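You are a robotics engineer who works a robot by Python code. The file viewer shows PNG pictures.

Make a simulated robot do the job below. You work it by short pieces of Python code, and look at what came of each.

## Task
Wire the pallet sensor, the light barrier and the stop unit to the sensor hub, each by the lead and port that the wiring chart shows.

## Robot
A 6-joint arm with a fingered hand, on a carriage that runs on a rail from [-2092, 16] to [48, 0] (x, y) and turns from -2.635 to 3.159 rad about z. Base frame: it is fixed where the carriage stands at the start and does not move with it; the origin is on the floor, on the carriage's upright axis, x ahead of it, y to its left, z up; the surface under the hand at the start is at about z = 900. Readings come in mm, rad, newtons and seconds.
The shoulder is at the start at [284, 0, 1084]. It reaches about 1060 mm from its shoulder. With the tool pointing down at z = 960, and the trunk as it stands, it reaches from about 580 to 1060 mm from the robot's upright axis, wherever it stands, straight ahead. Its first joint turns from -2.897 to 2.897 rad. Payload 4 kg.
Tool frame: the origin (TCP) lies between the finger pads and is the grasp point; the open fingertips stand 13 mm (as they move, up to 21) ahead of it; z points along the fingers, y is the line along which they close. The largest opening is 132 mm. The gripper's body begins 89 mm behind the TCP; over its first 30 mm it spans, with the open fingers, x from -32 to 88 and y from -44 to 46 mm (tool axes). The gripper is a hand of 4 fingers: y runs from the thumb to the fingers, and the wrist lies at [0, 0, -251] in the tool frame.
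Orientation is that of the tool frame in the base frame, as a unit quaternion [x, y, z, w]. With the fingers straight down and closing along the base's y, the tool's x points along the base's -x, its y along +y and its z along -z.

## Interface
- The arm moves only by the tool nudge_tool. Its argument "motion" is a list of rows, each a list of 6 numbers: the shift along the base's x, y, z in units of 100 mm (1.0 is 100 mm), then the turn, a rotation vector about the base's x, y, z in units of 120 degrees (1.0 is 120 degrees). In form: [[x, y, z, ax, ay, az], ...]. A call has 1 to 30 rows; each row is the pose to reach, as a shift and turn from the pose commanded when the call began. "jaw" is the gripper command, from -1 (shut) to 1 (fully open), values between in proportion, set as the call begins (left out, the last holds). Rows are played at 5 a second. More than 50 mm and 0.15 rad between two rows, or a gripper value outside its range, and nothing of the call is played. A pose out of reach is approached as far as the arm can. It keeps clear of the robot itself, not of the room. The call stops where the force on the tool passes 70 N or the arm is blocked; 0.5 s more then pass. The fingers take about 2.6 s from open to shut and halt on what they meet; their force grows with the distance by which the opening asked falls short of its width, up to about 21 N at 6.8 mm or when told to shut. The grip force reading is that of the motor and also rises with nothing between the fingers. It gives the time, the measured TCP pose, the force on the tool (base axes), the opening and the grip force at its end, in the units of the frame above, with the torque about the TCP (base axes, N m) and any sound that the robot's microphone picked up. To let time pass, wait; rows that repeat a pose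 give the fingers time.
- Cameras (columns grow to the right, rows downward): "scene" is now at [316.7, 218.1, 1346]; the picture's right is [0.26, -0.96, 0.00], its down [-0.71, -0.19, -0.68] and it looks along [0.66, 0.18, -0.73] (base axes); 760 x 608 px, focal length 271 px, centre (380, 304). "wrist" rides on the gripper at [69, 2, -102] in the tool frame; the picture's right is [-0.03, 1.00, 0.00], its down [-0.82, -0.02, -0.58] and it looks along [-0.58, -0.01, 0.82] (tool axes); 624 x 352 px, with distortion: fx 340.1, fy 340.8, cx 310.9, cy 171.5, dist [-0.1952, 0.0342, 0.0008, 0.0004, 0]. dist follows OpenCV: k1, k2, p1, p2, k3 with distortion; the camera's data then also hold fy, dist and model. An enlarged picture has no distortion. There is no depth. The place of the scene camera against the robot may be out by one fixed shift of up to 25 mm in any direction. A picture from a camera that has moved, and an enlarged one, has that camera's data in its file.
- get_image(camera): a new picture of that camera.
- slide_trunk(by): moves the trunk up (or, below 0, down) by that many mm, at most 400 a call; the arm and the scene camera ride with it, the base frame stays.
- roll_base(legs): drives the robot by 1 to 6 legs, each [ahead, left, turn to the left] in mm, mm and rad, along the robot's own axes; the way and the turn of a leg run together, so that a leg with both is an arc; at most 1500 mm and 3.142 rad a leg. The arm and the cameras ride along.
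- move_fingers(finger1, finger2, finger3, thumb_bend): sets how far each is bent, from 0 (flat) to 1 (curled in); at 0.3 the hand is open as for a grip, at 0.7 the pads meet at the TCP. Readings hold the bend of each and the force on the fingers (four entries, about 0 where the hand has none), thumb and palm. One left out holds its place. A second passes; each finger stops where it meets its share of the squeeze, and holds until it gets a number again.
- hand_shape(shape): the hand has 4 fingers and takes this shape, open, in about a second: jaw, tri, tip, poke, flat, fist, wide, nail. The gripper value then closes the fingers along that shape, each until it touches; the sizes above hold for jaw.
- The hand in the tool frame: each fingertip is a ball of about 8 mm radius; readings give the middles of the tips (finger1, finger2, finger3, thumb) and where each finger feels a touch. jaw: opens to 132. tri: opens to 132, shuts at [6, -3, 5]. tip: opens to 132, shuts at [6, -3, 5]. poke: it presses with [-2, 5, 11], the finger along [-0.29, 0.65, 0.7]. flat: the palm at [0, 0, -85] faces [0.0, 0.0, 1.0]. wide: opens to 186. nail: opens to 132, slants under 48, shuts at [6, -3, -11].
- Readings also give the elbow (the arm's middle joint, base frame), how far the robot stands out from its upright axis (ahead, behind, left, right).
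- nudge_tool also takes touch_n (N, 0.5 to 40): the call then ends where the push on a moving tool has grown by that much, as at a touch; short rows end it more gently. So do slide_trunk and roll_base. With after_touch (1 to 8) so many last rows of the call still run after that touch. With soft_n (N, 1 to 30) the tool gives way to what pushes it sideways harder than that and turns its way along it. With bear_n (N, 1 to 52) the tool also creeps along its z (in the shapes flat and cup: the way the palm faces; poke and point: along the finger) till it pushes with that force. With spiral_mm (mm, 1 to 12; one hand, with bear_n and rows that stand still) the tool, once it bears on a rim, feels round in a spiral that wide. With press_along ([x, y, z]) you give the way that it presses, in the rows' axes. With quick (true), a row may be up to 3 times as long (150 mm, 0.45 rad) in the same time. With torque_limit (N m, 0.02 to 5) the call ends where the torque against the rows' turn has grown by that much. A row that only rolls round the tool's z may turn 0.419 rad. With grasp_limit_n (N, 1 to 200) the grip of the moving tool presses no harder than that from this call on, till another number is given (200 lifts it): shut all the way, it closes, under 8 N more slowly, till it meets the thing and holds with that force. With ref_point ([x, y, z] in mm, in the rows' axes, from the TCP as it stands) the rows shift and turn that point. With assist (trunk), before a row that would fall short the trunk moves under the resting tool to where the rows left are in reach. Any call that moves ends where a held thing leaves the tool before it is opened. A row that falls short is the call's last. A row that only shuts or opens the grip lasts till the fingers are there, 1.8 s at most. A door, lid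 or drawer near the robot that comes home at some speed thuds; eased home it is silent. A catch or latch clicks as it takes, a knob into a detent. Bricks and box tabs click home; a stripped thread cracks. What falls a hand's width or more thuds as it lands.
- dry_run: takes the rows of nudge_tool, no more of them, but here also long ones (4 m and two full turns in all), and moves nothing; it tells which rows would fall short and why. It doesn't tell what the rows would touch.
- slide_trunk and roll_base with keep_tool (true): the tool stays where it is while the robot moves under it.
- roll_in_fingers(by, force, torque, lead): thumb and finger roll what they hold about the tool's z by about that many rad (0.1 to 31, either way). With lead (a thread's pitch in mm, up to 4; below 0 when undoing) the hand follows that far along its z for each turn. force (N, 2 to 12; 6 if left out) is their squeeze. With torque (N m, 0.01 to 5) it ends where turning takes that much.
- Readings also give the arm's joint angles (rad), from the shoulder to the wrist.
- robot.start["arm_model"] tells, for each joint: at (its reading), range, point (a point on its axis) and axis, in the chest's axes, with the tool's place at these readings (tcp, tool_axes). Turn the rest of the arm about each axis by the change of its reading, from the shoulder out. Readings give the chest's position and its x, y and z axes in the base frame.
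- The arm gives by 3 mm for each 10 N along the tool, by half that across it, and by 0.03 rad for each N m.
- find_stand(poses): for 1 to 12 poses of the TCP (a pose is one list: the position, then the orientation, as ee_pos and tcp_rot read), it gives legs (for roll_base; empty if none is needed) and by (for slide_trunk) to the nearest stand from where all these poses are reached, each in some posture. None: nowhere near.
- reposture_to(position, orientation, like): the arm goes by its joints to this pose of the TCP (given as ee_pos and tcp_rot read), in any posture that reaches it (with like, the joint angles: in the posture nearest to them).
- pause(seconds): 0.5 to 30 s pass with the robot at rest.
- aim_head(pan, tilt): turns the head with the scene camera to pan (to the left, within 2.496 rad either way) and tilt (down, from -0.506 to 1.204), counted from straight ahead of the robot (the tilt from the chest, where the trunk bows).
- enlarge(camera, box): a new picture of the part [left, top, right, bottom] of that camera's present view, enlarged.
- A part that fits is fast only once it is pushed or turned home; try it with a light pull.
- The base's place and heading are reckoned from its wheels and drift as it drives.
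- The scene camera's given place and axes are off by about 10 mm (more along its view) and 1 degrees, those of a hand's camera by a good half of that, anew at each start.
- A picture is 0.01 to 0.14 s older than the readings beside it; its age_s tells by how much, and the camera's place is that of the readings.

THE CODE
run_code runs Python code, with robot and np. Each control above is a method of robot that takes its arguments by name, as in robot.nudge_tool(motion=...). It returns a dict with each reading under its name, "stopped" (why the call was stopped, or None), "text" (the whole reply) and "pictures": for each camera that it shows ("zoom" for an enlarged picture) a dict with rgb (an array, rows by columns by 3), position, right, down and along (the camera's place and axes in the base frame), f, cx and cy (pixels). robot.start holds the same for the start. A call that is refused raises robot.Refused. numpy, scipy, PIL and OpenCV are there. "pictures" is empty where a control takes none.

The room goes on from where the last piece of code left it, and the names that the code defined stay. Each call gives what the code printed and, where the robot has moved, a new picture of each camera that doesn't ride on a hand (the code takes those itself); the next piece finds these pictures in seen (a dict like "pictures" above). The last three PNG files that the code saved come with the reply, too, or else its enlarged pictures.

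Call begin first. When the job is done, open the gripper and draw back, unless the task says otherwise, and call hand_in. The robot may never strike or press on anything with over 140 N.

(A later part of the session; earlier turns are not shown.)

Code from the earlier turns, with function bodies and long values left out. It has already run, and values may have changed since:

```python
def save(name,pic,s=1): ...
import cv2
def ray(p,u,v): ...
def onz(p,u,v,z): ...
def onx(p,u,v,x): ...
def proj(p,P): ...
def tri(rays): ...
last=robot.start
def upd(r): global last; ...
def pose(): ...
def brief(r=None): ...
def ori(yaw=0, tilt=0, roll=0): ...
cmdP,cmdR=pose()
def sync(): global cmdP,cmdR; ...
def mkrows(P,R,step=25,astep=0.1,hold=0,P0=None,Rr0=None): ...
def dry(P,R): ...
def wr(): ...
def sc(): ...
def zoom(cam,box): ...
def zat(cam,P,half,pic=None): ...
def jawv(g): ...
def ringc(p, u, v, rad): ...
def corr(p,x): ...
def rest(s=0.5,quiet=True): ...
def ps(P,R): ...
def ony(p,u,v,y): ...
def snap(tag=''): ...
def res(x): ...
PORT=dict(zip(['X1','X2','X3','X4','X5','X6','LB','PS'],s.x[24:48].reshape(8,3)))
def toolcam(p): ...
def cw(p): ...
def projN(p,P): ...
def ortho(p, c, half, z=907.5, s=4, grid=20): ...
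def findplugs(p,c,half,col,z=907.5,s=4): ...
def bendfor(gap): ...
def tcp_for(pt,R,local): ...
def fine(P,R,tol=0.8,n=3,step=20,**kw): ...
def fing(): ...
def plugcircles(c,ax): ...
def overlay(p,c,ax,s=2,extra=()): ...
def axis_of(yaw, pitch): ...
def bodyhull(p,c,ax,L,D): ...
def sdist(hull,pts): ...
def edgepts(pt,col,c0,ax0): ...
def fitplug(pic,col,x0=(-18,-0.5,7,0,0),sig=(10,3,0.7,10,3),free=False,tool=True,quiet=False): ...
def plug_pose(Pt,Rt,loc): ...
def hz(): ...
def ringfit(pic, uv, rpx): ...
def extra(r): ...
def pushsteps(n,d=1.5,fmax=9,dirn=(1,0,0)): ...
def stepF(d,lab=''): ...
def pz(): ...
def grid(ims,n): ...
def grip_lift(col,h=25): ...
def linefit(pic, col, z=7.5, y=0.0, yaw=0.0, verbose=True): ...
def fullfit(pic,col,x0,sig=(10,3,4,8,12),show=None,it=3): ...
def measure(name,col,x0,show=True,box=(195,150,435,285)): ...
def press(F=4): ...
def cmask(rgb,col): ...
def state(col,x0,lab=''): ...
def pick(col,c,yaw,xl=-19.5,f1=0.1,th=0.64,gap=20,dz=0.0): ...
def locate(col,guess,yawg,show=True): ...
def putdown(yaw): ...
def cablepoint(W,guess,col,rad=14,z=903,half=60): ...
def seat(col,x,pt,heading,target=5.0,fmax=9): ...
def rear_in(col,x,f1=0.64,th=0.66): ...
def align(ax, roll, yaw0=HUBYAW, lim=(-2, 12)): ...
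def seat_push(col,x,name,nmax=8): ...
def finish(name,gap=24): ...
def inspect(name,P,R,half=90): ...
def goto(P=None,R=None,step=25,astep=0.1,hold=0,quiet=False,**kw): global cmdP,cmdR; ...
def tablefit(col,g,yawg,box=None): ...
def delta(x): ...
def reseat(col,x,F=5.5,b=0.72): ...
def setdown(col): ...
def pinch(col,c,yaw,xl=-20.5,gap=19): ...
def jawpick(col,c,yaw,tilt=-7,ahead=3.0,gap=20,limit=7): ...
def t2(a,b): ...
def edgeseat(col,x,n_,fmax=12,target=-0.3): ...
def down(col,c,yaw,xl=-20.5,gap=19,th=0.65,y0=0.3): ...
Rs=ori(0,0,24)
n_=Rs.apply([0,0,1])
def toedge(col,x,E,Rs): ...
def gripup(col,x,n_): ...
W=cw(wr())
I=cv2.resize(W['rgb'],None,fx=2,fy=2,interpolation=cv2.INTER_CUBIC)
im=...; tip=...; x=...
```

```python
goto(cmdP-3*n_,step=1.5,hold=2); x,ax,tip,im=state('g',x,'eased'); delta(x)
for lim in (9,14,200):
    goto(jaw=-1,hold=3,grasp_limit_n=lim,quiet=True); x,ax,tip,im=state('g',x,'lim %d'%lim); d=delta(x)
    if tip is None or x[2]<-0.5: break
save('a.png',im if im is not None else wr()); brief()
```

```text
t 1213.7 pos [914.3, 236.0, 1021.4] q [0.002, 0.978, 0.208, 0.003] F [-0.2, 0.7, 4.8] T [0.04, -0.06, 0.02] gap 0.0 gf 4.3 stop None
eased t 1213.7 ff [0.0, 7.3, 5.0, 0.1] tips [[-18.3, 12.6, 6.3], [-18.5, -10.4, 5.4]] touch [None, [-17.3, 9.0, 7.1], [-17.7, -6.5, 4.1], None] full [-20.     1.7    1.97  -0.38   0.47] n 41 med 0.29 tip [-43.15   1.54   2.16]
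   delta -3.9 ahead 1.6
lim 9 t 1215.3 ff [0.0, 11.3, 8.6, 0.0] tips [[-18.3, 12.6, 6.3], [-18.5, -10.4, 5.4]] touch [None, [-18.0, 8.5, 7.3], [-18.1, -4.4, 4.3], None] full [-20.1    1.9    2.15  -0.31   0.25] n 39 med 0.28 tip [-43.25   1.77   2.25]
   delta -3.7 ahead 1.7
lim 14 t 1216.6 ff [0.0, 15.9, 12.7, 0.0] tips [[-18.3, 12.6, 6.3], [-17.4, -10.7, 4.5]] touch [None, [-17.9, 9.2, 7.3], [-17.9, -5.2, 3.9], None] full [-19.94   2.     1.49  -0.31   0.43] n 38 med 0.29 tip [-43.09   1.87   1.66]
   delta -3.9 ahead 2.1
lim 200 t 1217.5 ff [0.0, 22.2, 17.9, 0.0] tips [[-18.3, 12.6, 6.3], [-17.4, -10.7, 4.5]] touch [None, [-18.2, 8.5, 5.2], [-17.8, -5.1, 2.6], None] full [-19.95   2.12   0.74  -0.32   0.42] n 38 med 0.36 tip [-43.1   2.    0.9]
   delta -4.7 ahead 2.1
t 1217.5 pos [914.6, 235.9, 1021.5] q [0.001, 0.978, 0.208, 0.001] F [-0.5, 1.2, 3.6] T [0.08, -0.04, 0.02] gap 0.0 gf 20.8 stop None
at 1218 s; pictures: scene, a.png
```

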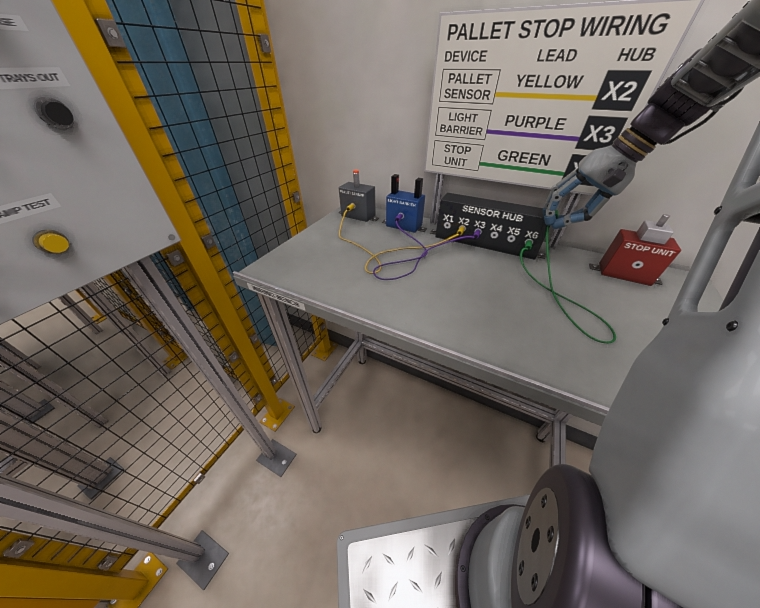

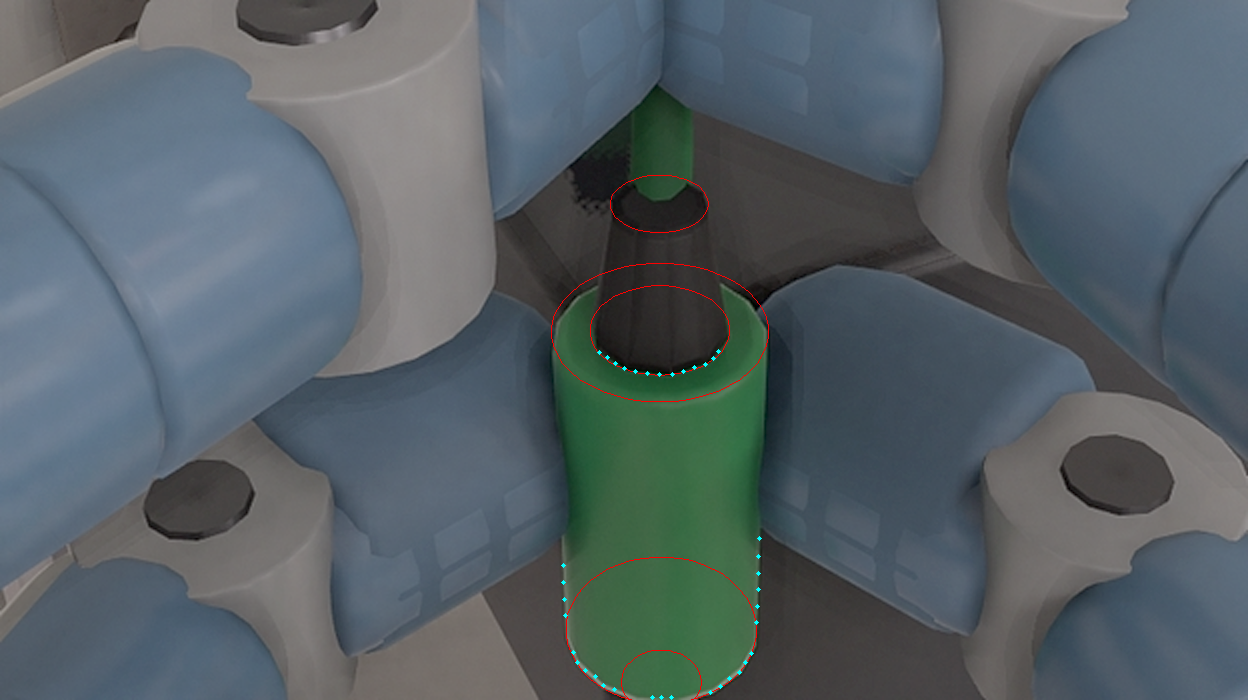

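```python
goto(cmdP-14*n_,step=3,hold=2,quiet=True); x,ax,tip,im=state('g',x,'lifted'); delta(x)
rest(1.5); x,ax,tip,im=state('g',x,'rested'); delta(x)
if tip is not None and x[2]>-1:
    Ri=align(ax,0); Pe=tcp_for(PORT['SU']+[12,0,0],Ri,tip); print(Pe,dry(Pe,Ri)[:200])
    goto([858,222,1034],step=12,quiet=True)
    Ps_=tcp_for(PORT['SU']-[16,0,0],Ri,tip)
    goto([850,Ps_[1],975],Ri,step=15,astep=0.05)
    fine(Ps_,Ri,step=10)
    x,ax,tip,off=measure('SU','g',x,box=(195,160,435,295)); delta(x); print(last['finger forces'])
save('b.png',wr(),2)
```

```text
lifted t 1219.1 ff [0.0, 20.5, 19.4, 0.0] tips [[-18.2, 12.0, 5.3], [-17.4, -10.7, 4.5]] touch [None, [-18.0, 7.7, 3.4], [-17.7, -5.1, 2.5], None] full [-20.53   1.86   1.19  -0.28  -0.  ] n 37 med 0.35 tip [-43.68   1.75   1.18]
   delta -3.7 ahead 2.7
rested t 1220.6 ff [0.0, 20.4, 19.4, 0.0] tips [[-18.2, 12.0, 5.3], [-17.4, -10.7, 4.5]] touch [None, [-17.8, 8.6, 4.0], [-16.9, -4.4, 2.4], None] full [-19.72   1.83   0.48  -0.3    0.71] n 37 med 0.33 tip [-42.87   1.71   0.76]
   delta -4.4 ahead 1.9
[896.42  40.74 945.23] every row is in reach
fingertips at the last pose, as now bent (base frame): [[879.0, 46.0, 940.0], [915.0, 52.0, 940.0], [915.0, 30.0, 940.0], [879.0, 37.0, 941.0]]
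t 1224.9 pos [850.0, 39.7, 972.9] q [0.005, 1.0, 0.0, 0.006] F [0.3, 0.2, -0.6] T [0.01, 0.02, -0.02] gap 0.0 gf 21.0 stop None
t 1228.4 pos [867.2, 41.0, 947.2] q [0.004, 1.0, 0.0, 0.006] F [-0.6, -0.3, -1.2] T [0.01, -0.02, -0.02] gap 0.0 gf 20.8 stop None
full [-20.45   1.78   0.8   -0.29   0.5 ] n 39 med 0.29 tip [-43.6    1.66   1.  ]
port-tip by model [16.48  0.09 -1.72] by picture [16.48  0.74 -0.68] plug axis [ 1.   -0.01  0.  ]
   delta -4.1 ahead 2.6
[0.0, 19.9, 19.1, 0.1, 0.0, 0.1]
at 1229 s; pictures: scene, a.png, b.png
```

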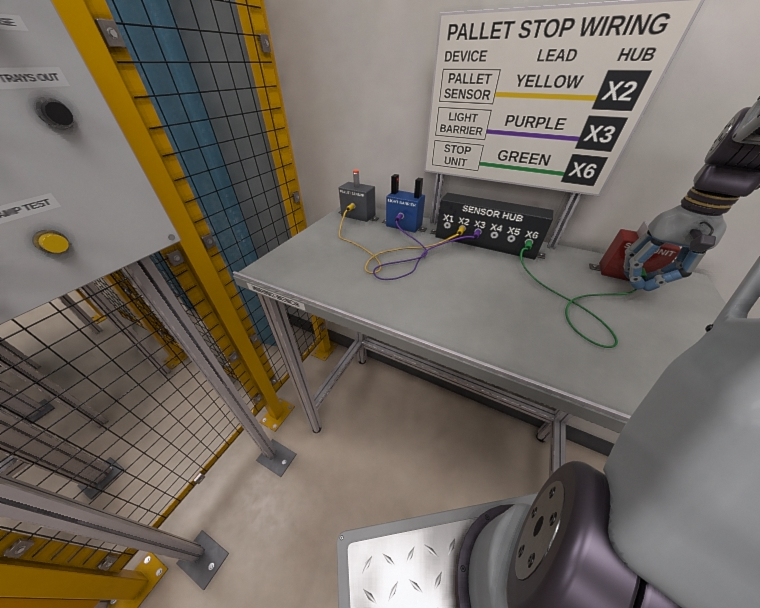

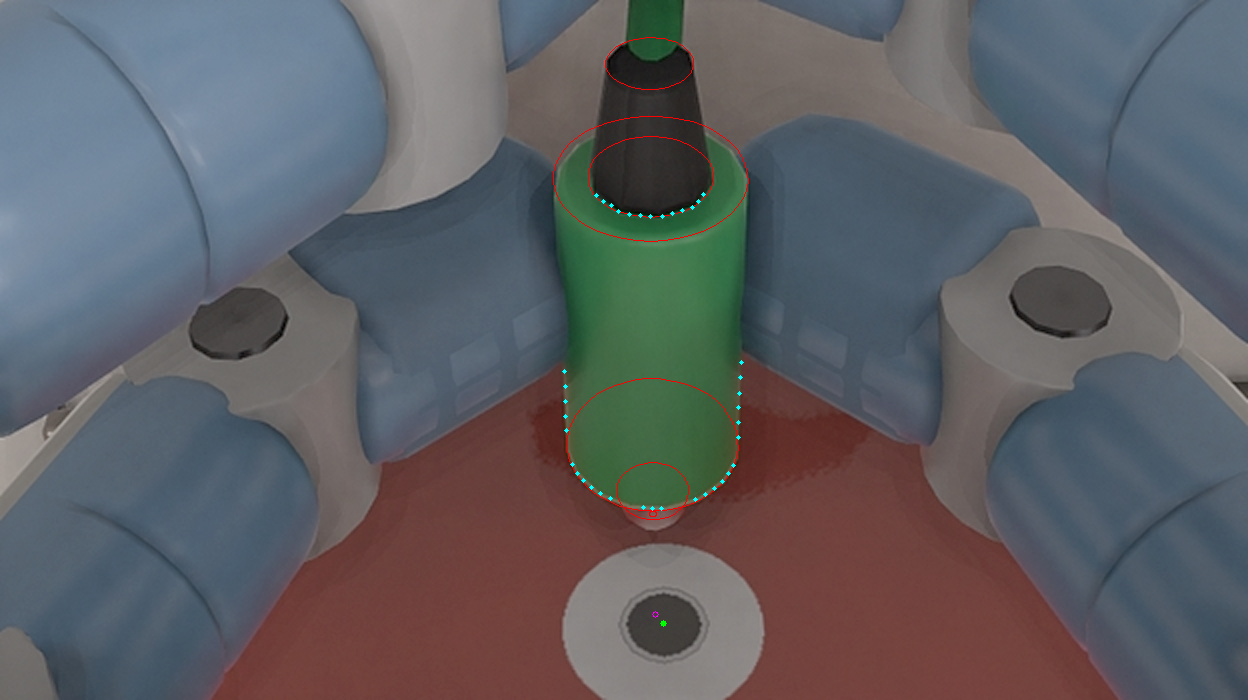

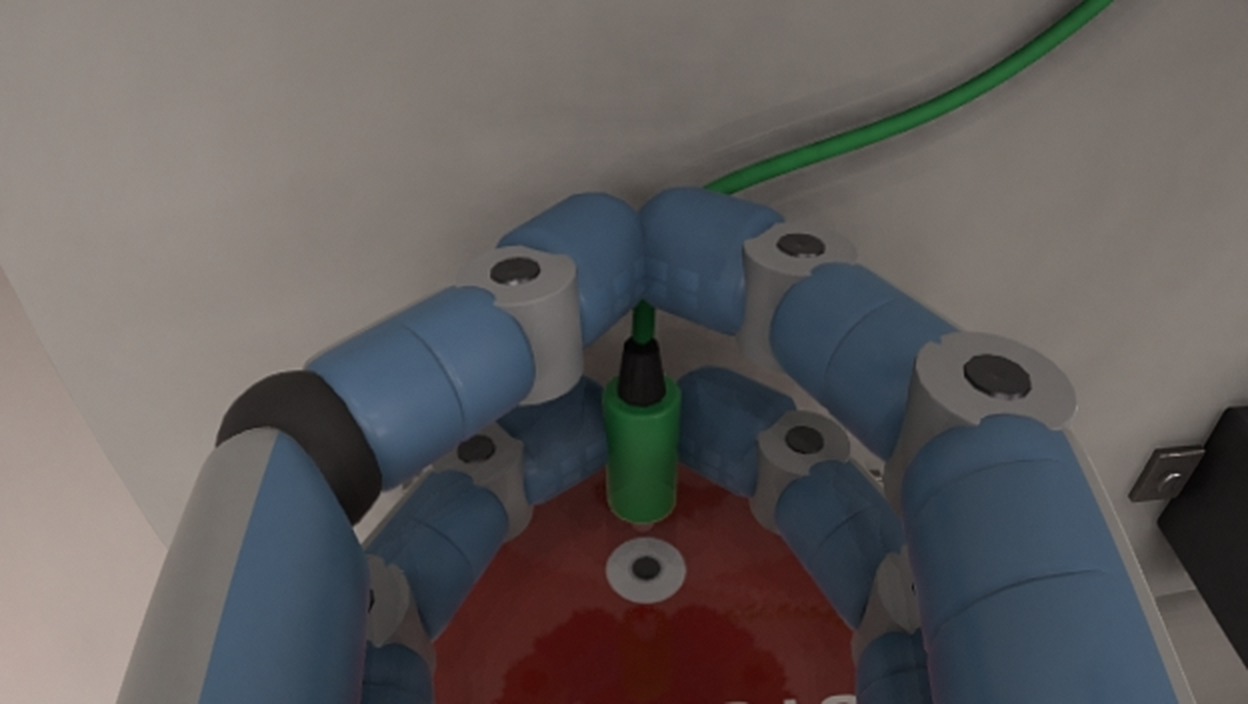

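```python
goto(cmdP+[10,0.7,-0.9],step=4,hold=2)
x,ax,tip,off=measure('SU','g',x,box=(195,160,435,295))
```

```text
t 1230.0 pos [877.0, 42.2, 946.2] q [0.004, 1.0, 0.0, 0.006] F [-0.9, 0.1, -0.6] T [0.01, 0.06, 0.0] gap 0.0 gf 21.0 stop None
full [-20.71   1.78   1.09  -0.36   0.56] n 39 med 0.28 tip [-43.86   1.63   1.31]
port-tip by model [ 6.52 -1.08 -0.52] by picture [ 6.52  0.4  -0.18] plug axis [ 1.   -0.01  0.  ]
at 1231 s; pictures: scene, a.png
```

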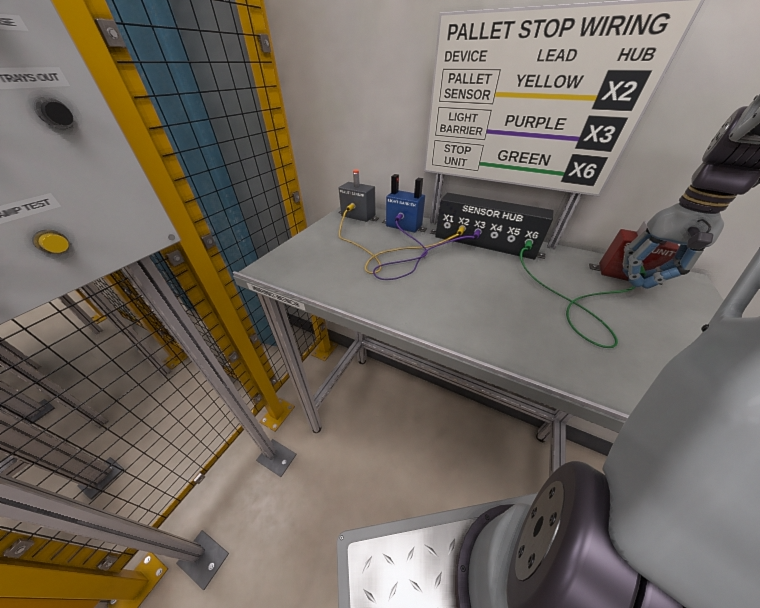

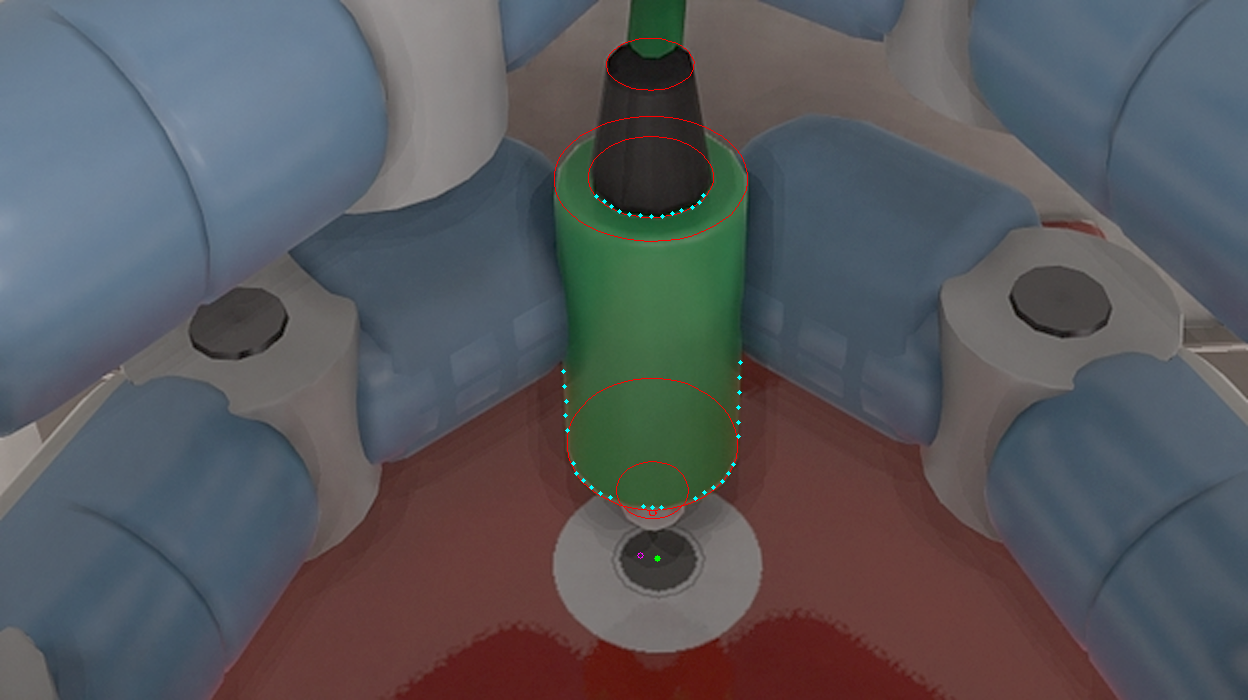

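```python
goto(cmdP+[0,0.3,-0.2],hold=1,quiet=True)
r=goto(cmdP+[13,0,0],step=1,touch_n=3); x,ax,tip,im=state('g',x,'touch'); print(pose()[0]+pose()[1].apply(tip)-PORT['SU'])
ok,x=seat_push('g',x,'SU'); print(ok)
```

```text
t 1233.9 pos [885.9, 42.6, 946.7] q [0.004, 1.0, 0.0, 0.006] F [-1.0, 0.2, 0.1] T [0.01, -0.03, -0.01] gap 0.0 gf 21.3 stop stopped in row 12: the force on the tool changed by as much as was asked; the commanded pose now lies on the row's line, as far along as the tool got
touch t 1233.9 ff [0.0, 19.8, 18.9, 0.0] tips [[-18.2, 12.0, 5.3], [-17.4, -10.7, 4.5]] touch [None, [-18.4, 8.3, 4.0], [-18.7, -4.8, 3.2], None] full [-20.84   1.76   1.19  -0.17  -0.46] n 39 med 0.28 tip [-43.99   1.69   1.01]
[2.61 1.64 1.22]
F [-0.2, 0.1, 0.0] shut t 1234.3 ff [0.0, 19.8, 18.9, 0.0] tips [[-18.2, 12.0, 5.3], [-17.4, -10.7, 4.5]] touch [None, [-17.9, 8.1, 3.8], [-18.0, -5.5, 3.6], None] full [-20.54   1.75   0.87  -0.23  -0.38] n 38 med 0.25 tip [-43.69   1.65   0.72]
F [-4.49 -0.26 -0.21] []  t 1235.0 ff [0.0, 19.8, 19.0, 0.0] tips [[-18.2, 12.0, 5.3], [-17.4, -10.7, 4.5]] touch [None, [-17.8, 7.6, 4.1], [-18.0, -4.6, 3.9], None] full [-20.51   1.74   1.18  -0.27  -1.85] n 38 med 0.32 tip [-43.64   1.63   0.43]
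   tip [ 3.86  1.1  -0.61]
F [-5.7  -0.14  0.36] []  t 1235.8 ff [0.1, 19.6, 19.2, 0.1] tips [[-18.2, 12.0, 5.3], [-17.4, -10.7, 4.5]] touch [None, [-17.9, 8.5, 3.4], [-19.3, -5.1, 2.4], None] full [-20.96   1.68   1.71  -0.71  -3.65] n 36 med 0.38 tip [-44.06   1.39   0.24]
   tip [ 5.97  1.65 -1.21]
F [-9.61 -0.02 -0.05] []  t 1236.4 ff [0.1, 19.1, 18.8, 0.0] tips [[-18.2, 12.0, 5.3], [-17.4, -10.7, 4.5]] touch [None, [-17.7, 7.9, 2.8], [-17.2, -5.1, 3.5], None] full [-20.33   1.67   1.4   -0.76  -5.47] n 39 med 0.26 tip [-43.37   1.37  -0.8 ]
   tip [ 6.08  0.93 -0.04]
F [-12.17   0.41   0.37] []  t 1237.1 ff [0.1, 18.8, 18.6, 0.0] tips [[-18.2, 12.0, 5.3], [-17.4, -10.7, 4.5]] touch [None, [-17.7, 8.7, 3.5], [-18.7, -5.1, 3.4], None] full [-20.05   1.67   1.34  -0.73  -5.57] n 39 med 0.24 tip [-43.09   1.37  -0.91]
   tip [ 5.59  1.84 -0.83]
F [-8.42  1.   -8.18] []  t 1237.8 ff [0.1, 16.3, 0.0, 0.0] tips [[-18.2, 3.9, 3.0], [-17.8, -3.3, 3.0]] touch [None, [-18.6, 1.3, -0.4], None, None] full [-19.7    2.68   1.62  -8.63 -40.78] n 8 med 0.16 tip [-37.03   0.05 -13.5 ]
   tip [2.   1.25 7.48]
F [-10.01   0.37  -7.04] []  t 1238.9 ff [0.1, 0.0, 0.1, 0.1] tips [[-18.5, 2.6, 3.0], [-17.7, -2.7, 3.2]] touch None full [-14.12   3.38  -2.67 -13.37 -16.83] n 15 med 0.83 tip [-35.68  -1.75  -9.37]
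   tip [ 2.66 -0.84  3.47]
F [-11.35   0.33  -2.73] []  t 1239.9 ff [0.1, 0.0, 0.0, 0.1] tips [[-18.5, 2.6, 3.0], [-17.7, -2.7, 3.2]] touch None full [-13.21   3.47  -3.3  -13.38 -15.46] n 13 med 0.79 tip [-34.91  -1.7   -9.47]
   tip [ 2.3  -1.97  4.07]
F [-13.38   1.2   -4.51] []  t 1240.6 ff [0.1, 0.1, 0.0, 0.1] tips [[-18.5, 2.6, 3.0], [-17.7, -2.7, 3.2]] touch None full [-10.     3.08  -6.33 -12.99 -11.67] n 14 med 0.86 tip [-32.09  -2.01 -11.01]
   tip [ 1.7  -2.87  4.25]
False
at 1241 s; pictures: scene, a.png
```

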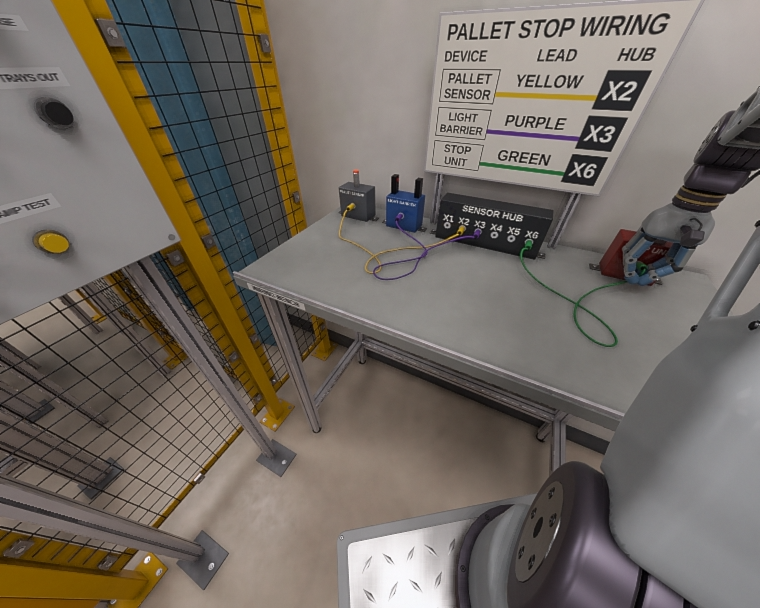

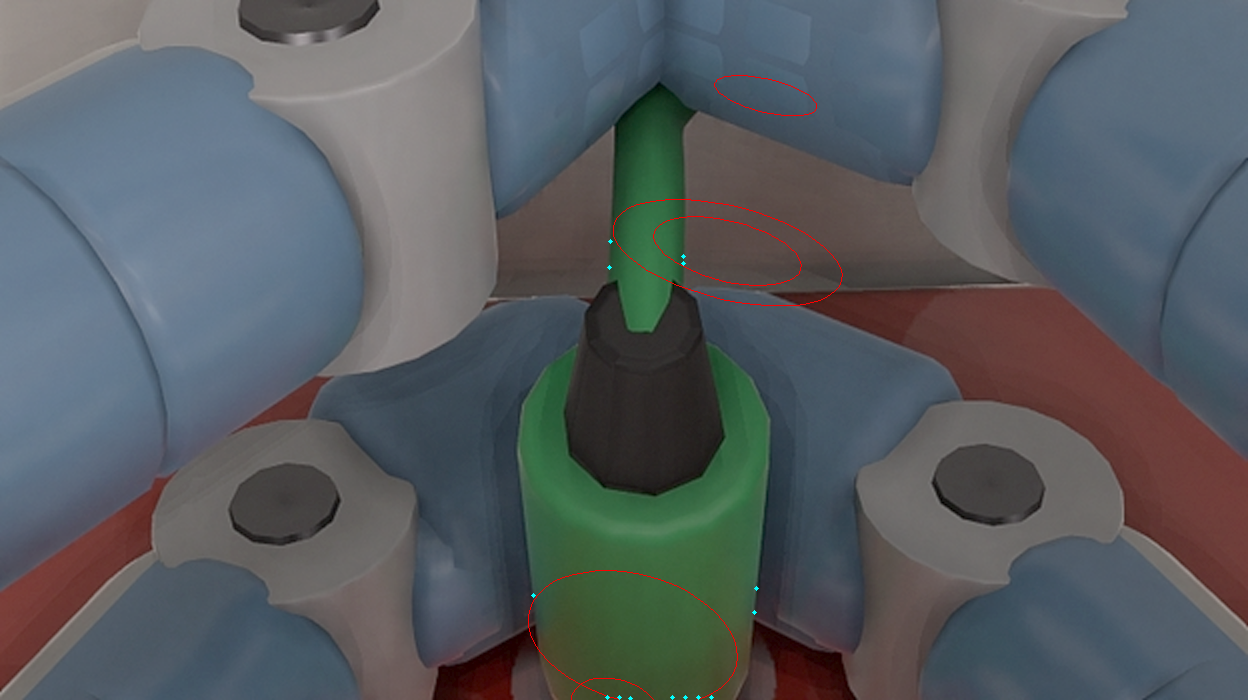

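```python
brief(); print(cmdP,last['fingertips'],last['finger forces'],last.get('touch'))
save('a.png',zoom('wrist',(195,150,435,352)),1.5)
save('b.png',zoom('scene',(600,225,700,305)),1.3)
save('c.png',wr(),2)
```

```text
t 1240.6 pos [896.9, 41.7, 938.3] q [0.004, 1.0, 0.0, -0.001] F [-13.7, 1.2, -5.0] T [0.02, 0.16, 0.03] gap 0.0 gf 21.6 stop None
[901.9  42.6 946.7] [[18.0, 5.9, 5.0], [-18.5, 2.6, 3.0], [-17.7, -2.7, 3.2], [17.8, -3.2, 3.5]] [0.1, 0.1, 0.0, 0.1, 0.0, 0.0] None
at 1241 s; pictures: a.png, b.png, c.png
```

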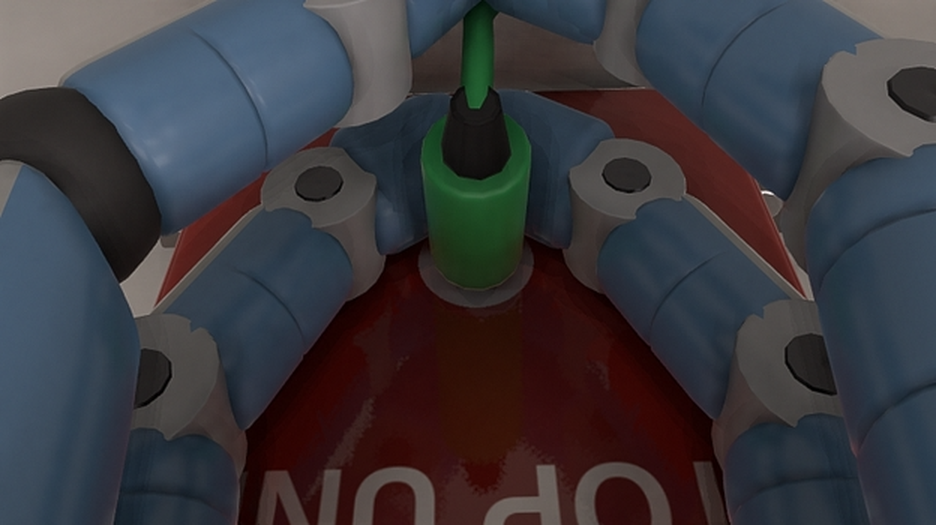

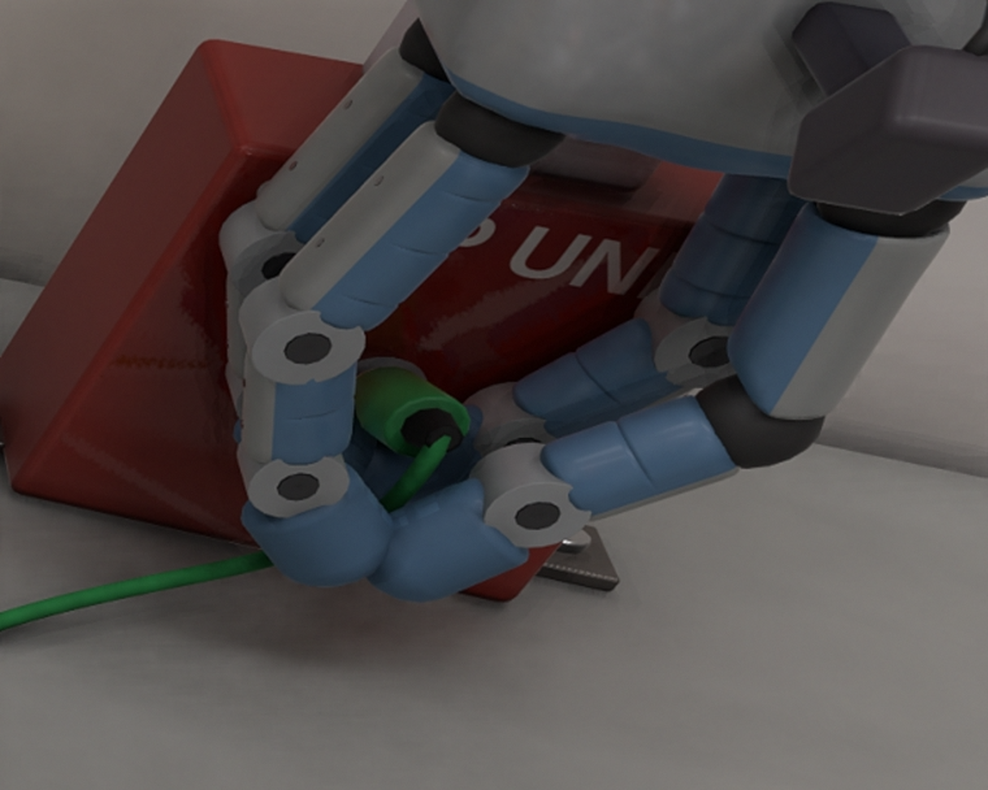

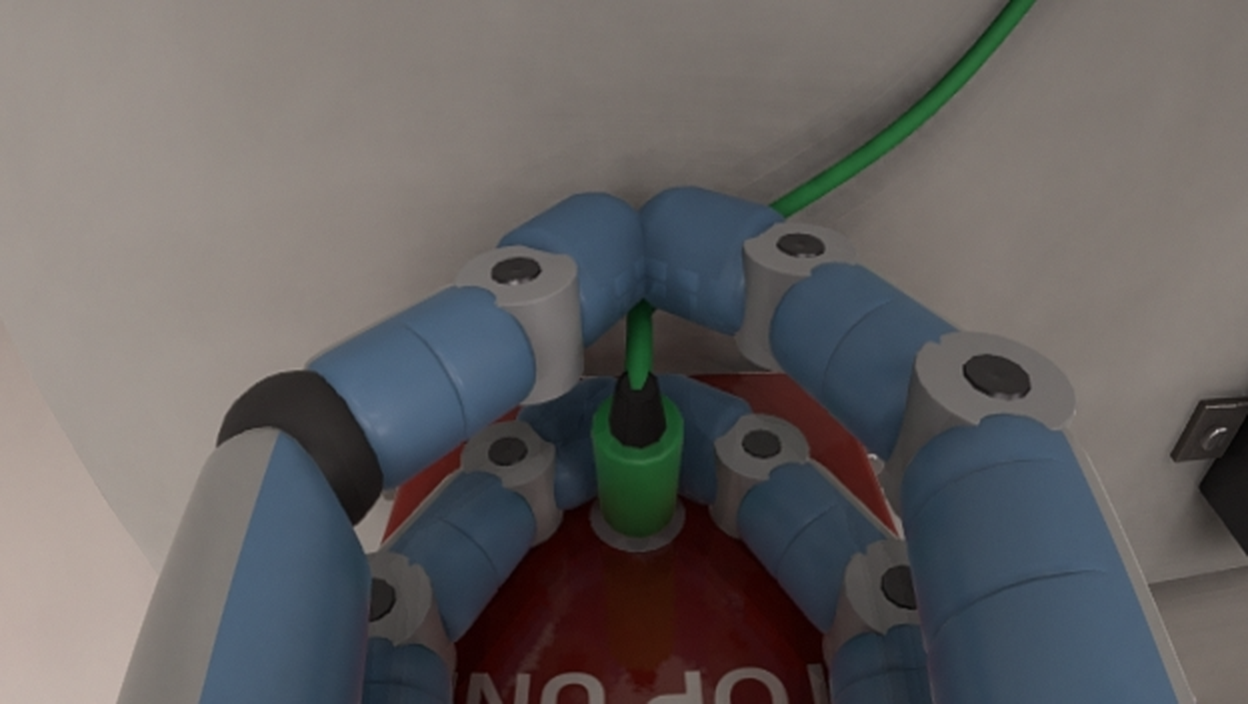

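```python
H=zoom('wrist',(195,165,435,300))
res=[]
for x0 in [(-13,1.2,-9,0,0),(-13,1.2,-11,0,8),(-11,1.2,-12,0,12)]:
    xx,ax,tip,im=fullfit(H,'g',x0); P,R=pose(); print('  tip-port',P+R.apply(tip)-PORT['SU'],'axis',R.apply(ax)); res.append(im)
save('a.png',res[1])
```

```text
full [-10.63   0.73 -11.92  -0.3    9.36] n 19 med 0.25 tip [-33.47   0.61  -8.15]
  tip-port [ 3.09 -0.26  1.38] axis [ 0.99 -0.01 -0.16]
full [-11.13   0.73 -13.21  -0.28  16.76] n 31 med 0.23 tip [-33.29   0.62  -6.54]
  tip-port [ 2.91 -0.25 -0.23] axis [ 0.96 -0.01 -0.29]
full [-10.98   0.72 -13.33  -0.28  16.82] n 30 med 0.29 tip [-33.14   0.61  -6.63]
  tip-port [ 2.75 -0.26 -0.13] axis [ 0.96 -0.01 -0.29]
at 1241 s; pictures: a.png
```

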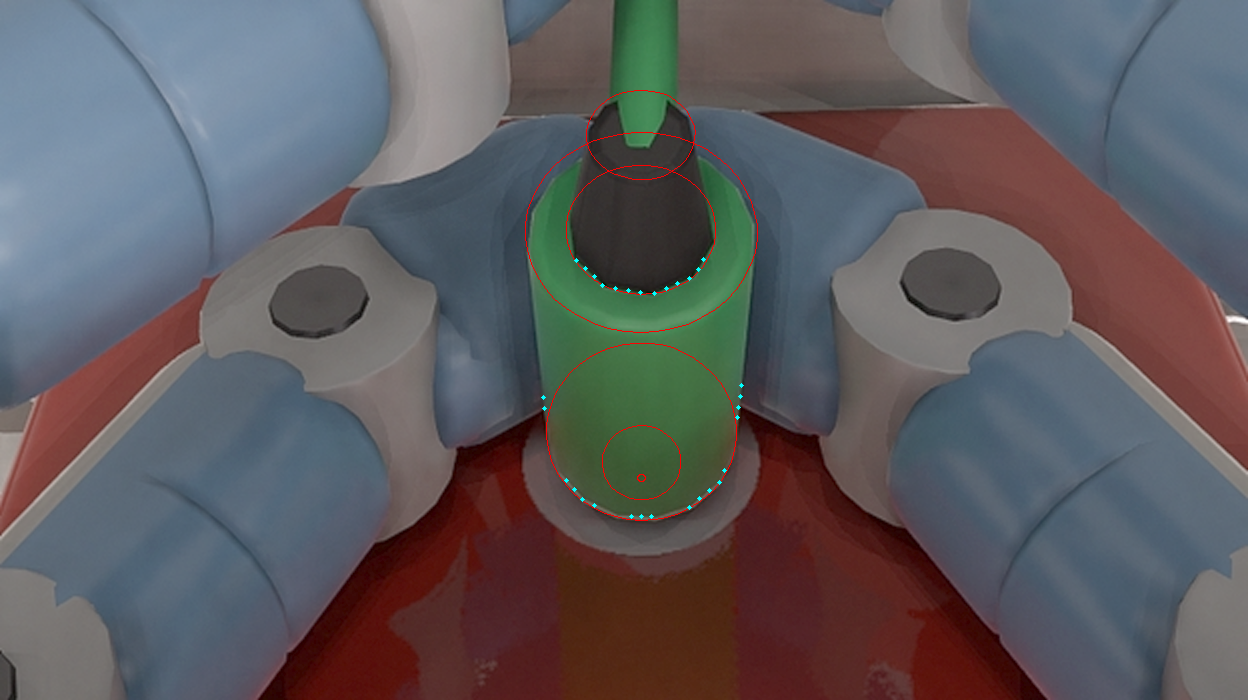

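```python
print(last['text'])
print(robot.dry_run(motion=[[0,0,0,0,0,0]])['text'])
```

```text
clock: 1240.6
ee_pos: [896.9, 41.7, 938.3]
tcp_rot: [0.004, 1.0, 0.0, -0.001]
ft_force: [-13.7, 1.2, -5.0]
mean force: [-13.38, 1.2, -4.51]
wrist_torque: [0.02, 0.16, 0.03]
finger_gap: 0.0
grasp_force: 21.6
shape: jaw
bend: [0.71, 0.72, 0.72, 0.7]
finger forces: [0.1, 0.1, 0.0, 0.1, 0.0, 0.0]
fingertips: [[18.0, 5.9, 5.0], [-18.5, 2.6, 3.0], [-17.7, -2.7, 3.2], [17.8, -3.2, 3.5]]
joint angles: [0.836, 0.586, 0.0, 1.494, 0.0, 1.061, -1.784]
elbow: [558.4, 117.2, 1338.5]
joints allow a turn about the tool's z of: [4.712, -1.222]
trunk travel left (down, up): [-323.0, 305.0]
robot x, y, heading: [46.5, 0.3, 0.616]
stands out: [781.0, 1999.0, 1487.0, 518.0]
chest position: [295.6, 178.0, 1008.5]
chest axes: [[0.8167, 0.5771, 0.0], [-0.5771, 0.8167, -0.0001], [-0.0001, 0.0, 1.0]]
head pan, tilt: [-0.152, 0.75]
every row is in reach
fingertips at the last pose, as now bent (base frame): [[885.0, 49.0, 940.0], [921.0, 45.0, 942.0], [921.0, 39.0, 942.0], [885.0, 40.0, 941.0]]
at 1241 s; pictures: scene
```

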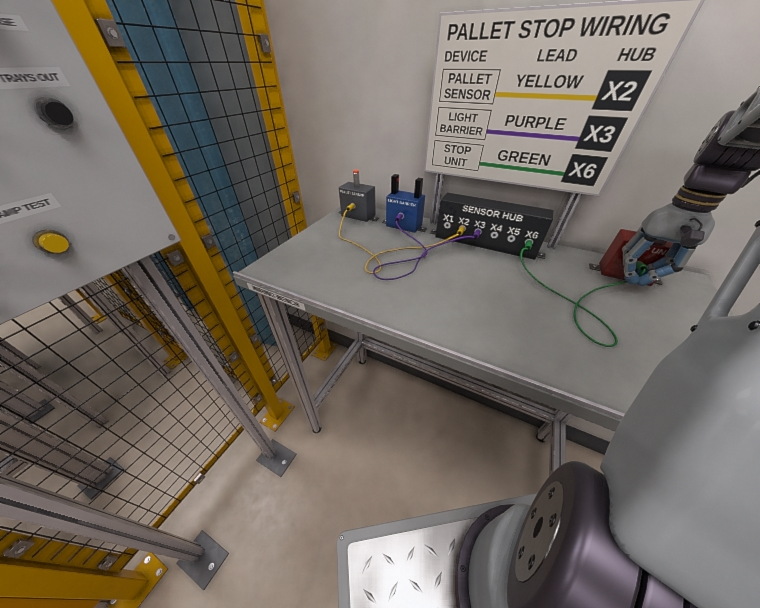

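```python
rest(0.5); brief()
cmdP=np.array([902.9,42.4,945.0])
for d in ([-2,0,-2],[-2,0,-2],[-1.5,0,-1.5]):
    F=stepF(d,'unload')
    H=zoom('wrist',(195,165,435,300)); xx,ax,tip,im=fullfit(H,'g',xx); P,R=pose(); print('  tip-port',P+R.apply(tip)-PORT['SU'],'axis',R.apply(ax))
    if F[0]>-2.5: break
save('a.png',im)
```

```text
t 1241.1 pos [897.0, 41.7, 938.3] q [0.004, 1.0, 0.0, -0.001] F [-13.6, 1.2, -4.8] T [-0.02, 0.14, 0.02] gap 0.0 gf 21.1 stop None
unload [-2, 0, -2] cmd [900.9  42.4 943. ] pos [896.6, 43.5, 937.8] F [-7.09  1.16 -1.17] T [-0.02, 0.14, 0.03] ff [0.1, 0.1] []
full [-10.67   0.86 -13.72  -0.06  16.06] n 31 med 0.27 tip [-32.91   0.84  -7.31]
  tip-port [2.19 1.71 0.24] axis [ 0.96 -0.01 -0.27]
unload [-2, 0, -2] cmd [898.9  42.4 941. ] pos [896.3, 43.7, 937.4] F [-3.67  0.32 -0.09] T [0.0, 0.09, -0.02] ff [0.1, 0.1] []
full [-10.86   0.68 -13.89  -0.15  15.51] n 33 med 0.32 tip [-33.17   0.62  -7.7 ]
  tip-port [2.12 1.69 0.3 ] axis [ 0.97 -0.01 -0.26]
unload [-1.5, 0, -1.5] cmd [897.4  42.4 939.5] pos [896.9, 41.9, 937.8] F [-2.12  1.28  0.06] T [-0.01, 0.1, 0.05] ff [0.0, 0.0] []
full [-11.38   0.91 -13.62   0.25  15.04] n 34 med 0.21 tip [-33.73   1.01  -7.61]
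  tip-port [3.28 0.27 0.68] axis [ 0.97 -0.01 -0.25]
at 1245 s; pictures: scene, a.png
```

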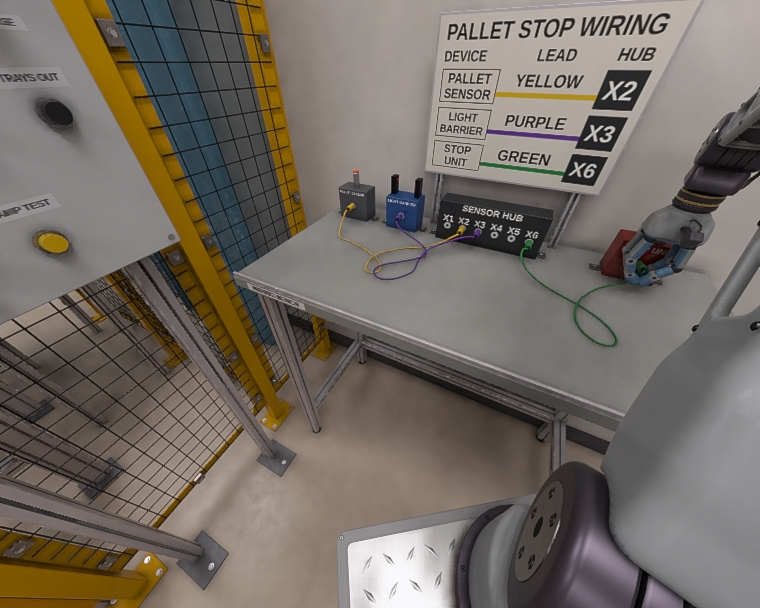

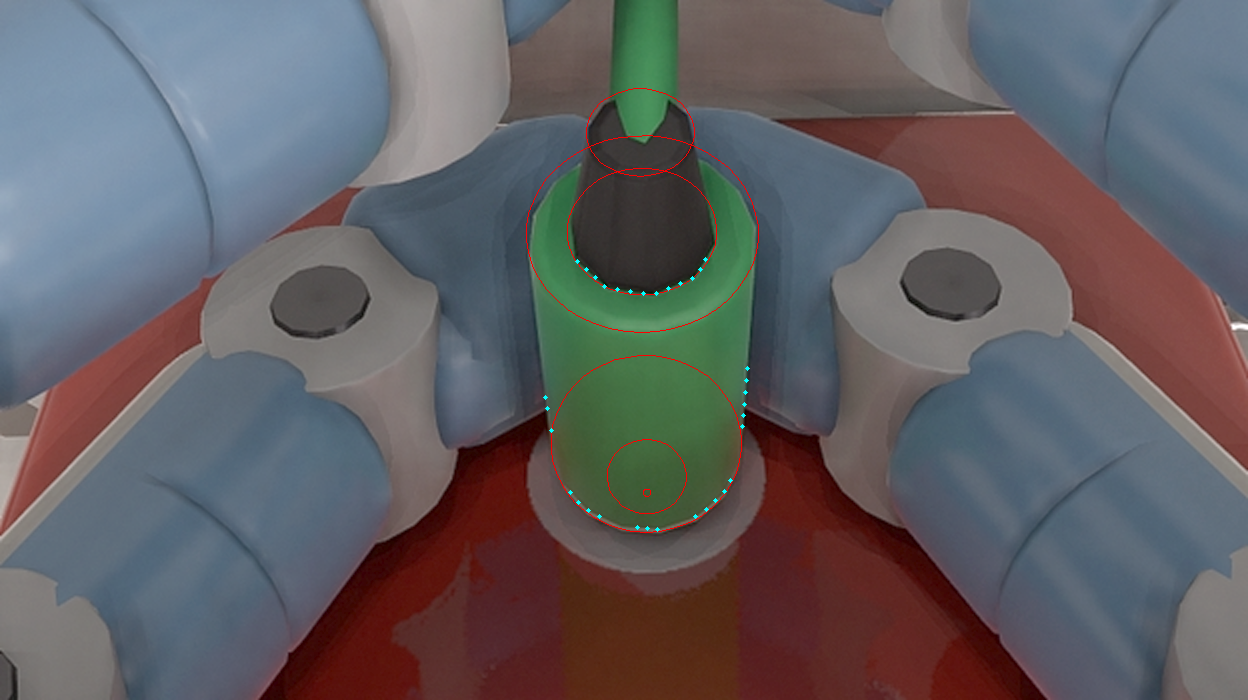

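```python
ims=[]
for d in ([-1.5,0,-2.5],[-0.5,0,-2.5]):
    F=stepF(d,'lower')
    H=zoom('wrist',(195,165,435,300)); xx,ax,tip,im=fullfit(H,'g',xx+np.array([0,0,0,0,-5])); P,R=pose(); print('  tip-port',P+R.apply(tip)-PORT['SU'],'axis',R.apply(ax))
save('a.png',im); save('b.png',zoom('scene',(600,225,700,305)),1.3)
```

```text
lower [-1.5, 0, -2.5] cmd [895.9  42.4 937. ] pos [895.8, 42.4, 934.8] F [-0.41  0.79 -0.06] T [0.03, 0.01, 0.0] ff [0.1, 0.0] []
full [-11.45   0.85 -14.55   0.1   13.42] n 37 med 0.28 tip [-33.97   0.89  -9.17]
  tip-port [ 2.35  0.67 -0.55] axis [ 0.98 -0.01 -0.22]
lower [-0.5, 0, -2.5] cmd [895.4  42.4 934.5] pos [896.5, 42.6, 934.7] F [-0.48 -0.08 -0.24] T [-0.01, 0.03, 0.0] ff [0.0, 0.1] []
full [-11.24   0.82 -14.79   0.85   9.79] n 41 med 0.24 tip [-34.06   1.16 -10.85]
  tip-port [3.11 1.12 1.03] axis [ 0.99  0.   -0.16]
at 1248 s; pictures: scene, a.png, b.png
```

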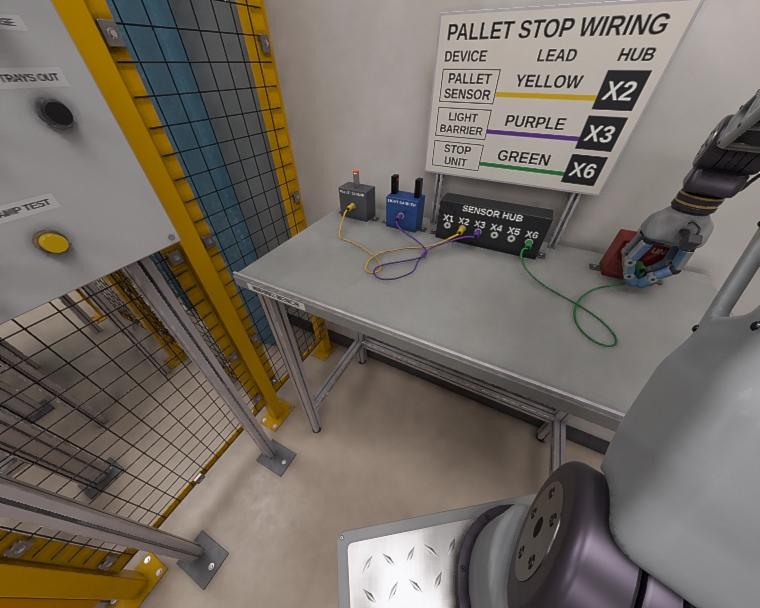

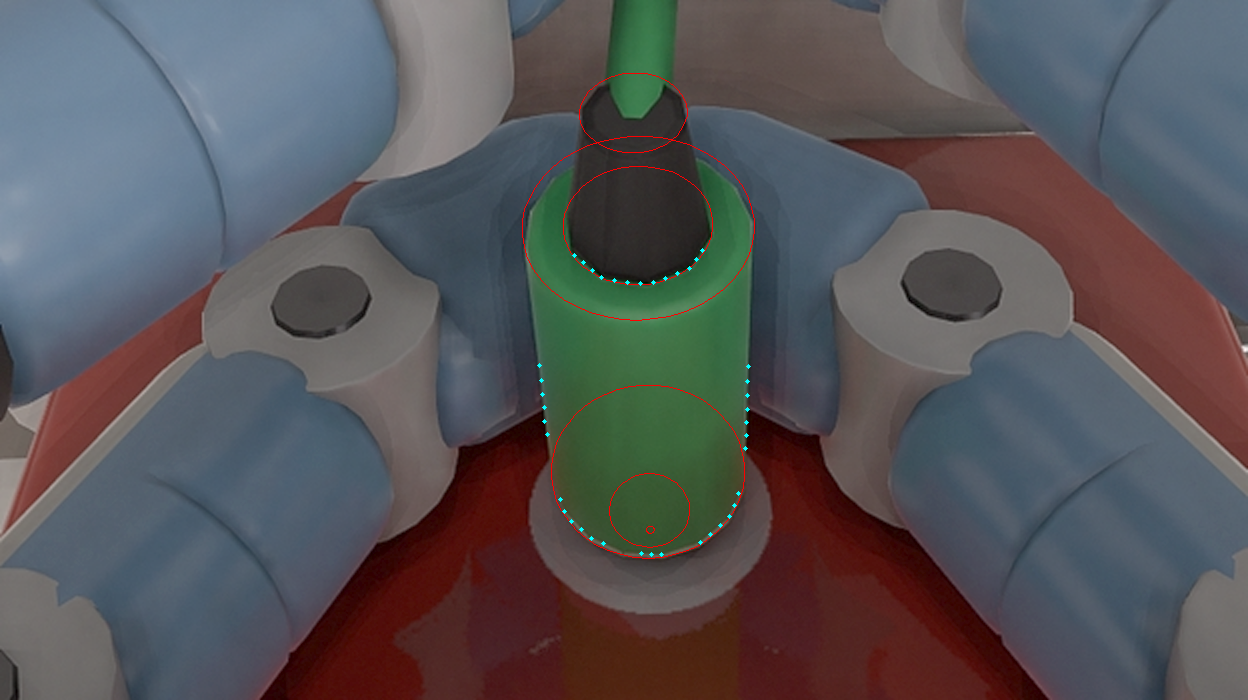

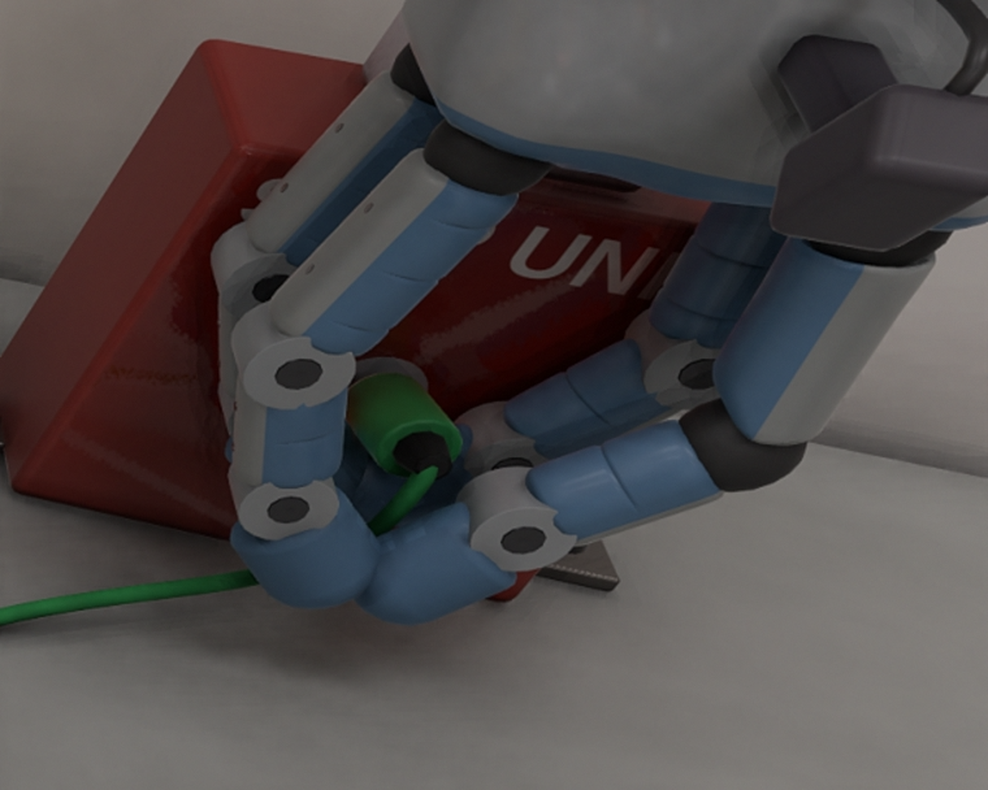

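```python
goto(cmdP+[-14,0,0],step=1.5,hold=2)
save('a.png',zoom('wrist',(195,130,435,300)),1.5); save('b.png',zoom('scene',(590,225,700,313)),1.3)
```

```text
t 1250.5 pos [880.2, 41.5, 935.0] q [0.005, 1.0, -0.001, 0.007] F [0.0, 0.2, 0.8] T [0.04, -0.02, 0.02] gap 0.0 gf 20.7 stop None
at 1251 s; pictures: scene, a.png, b.png
```

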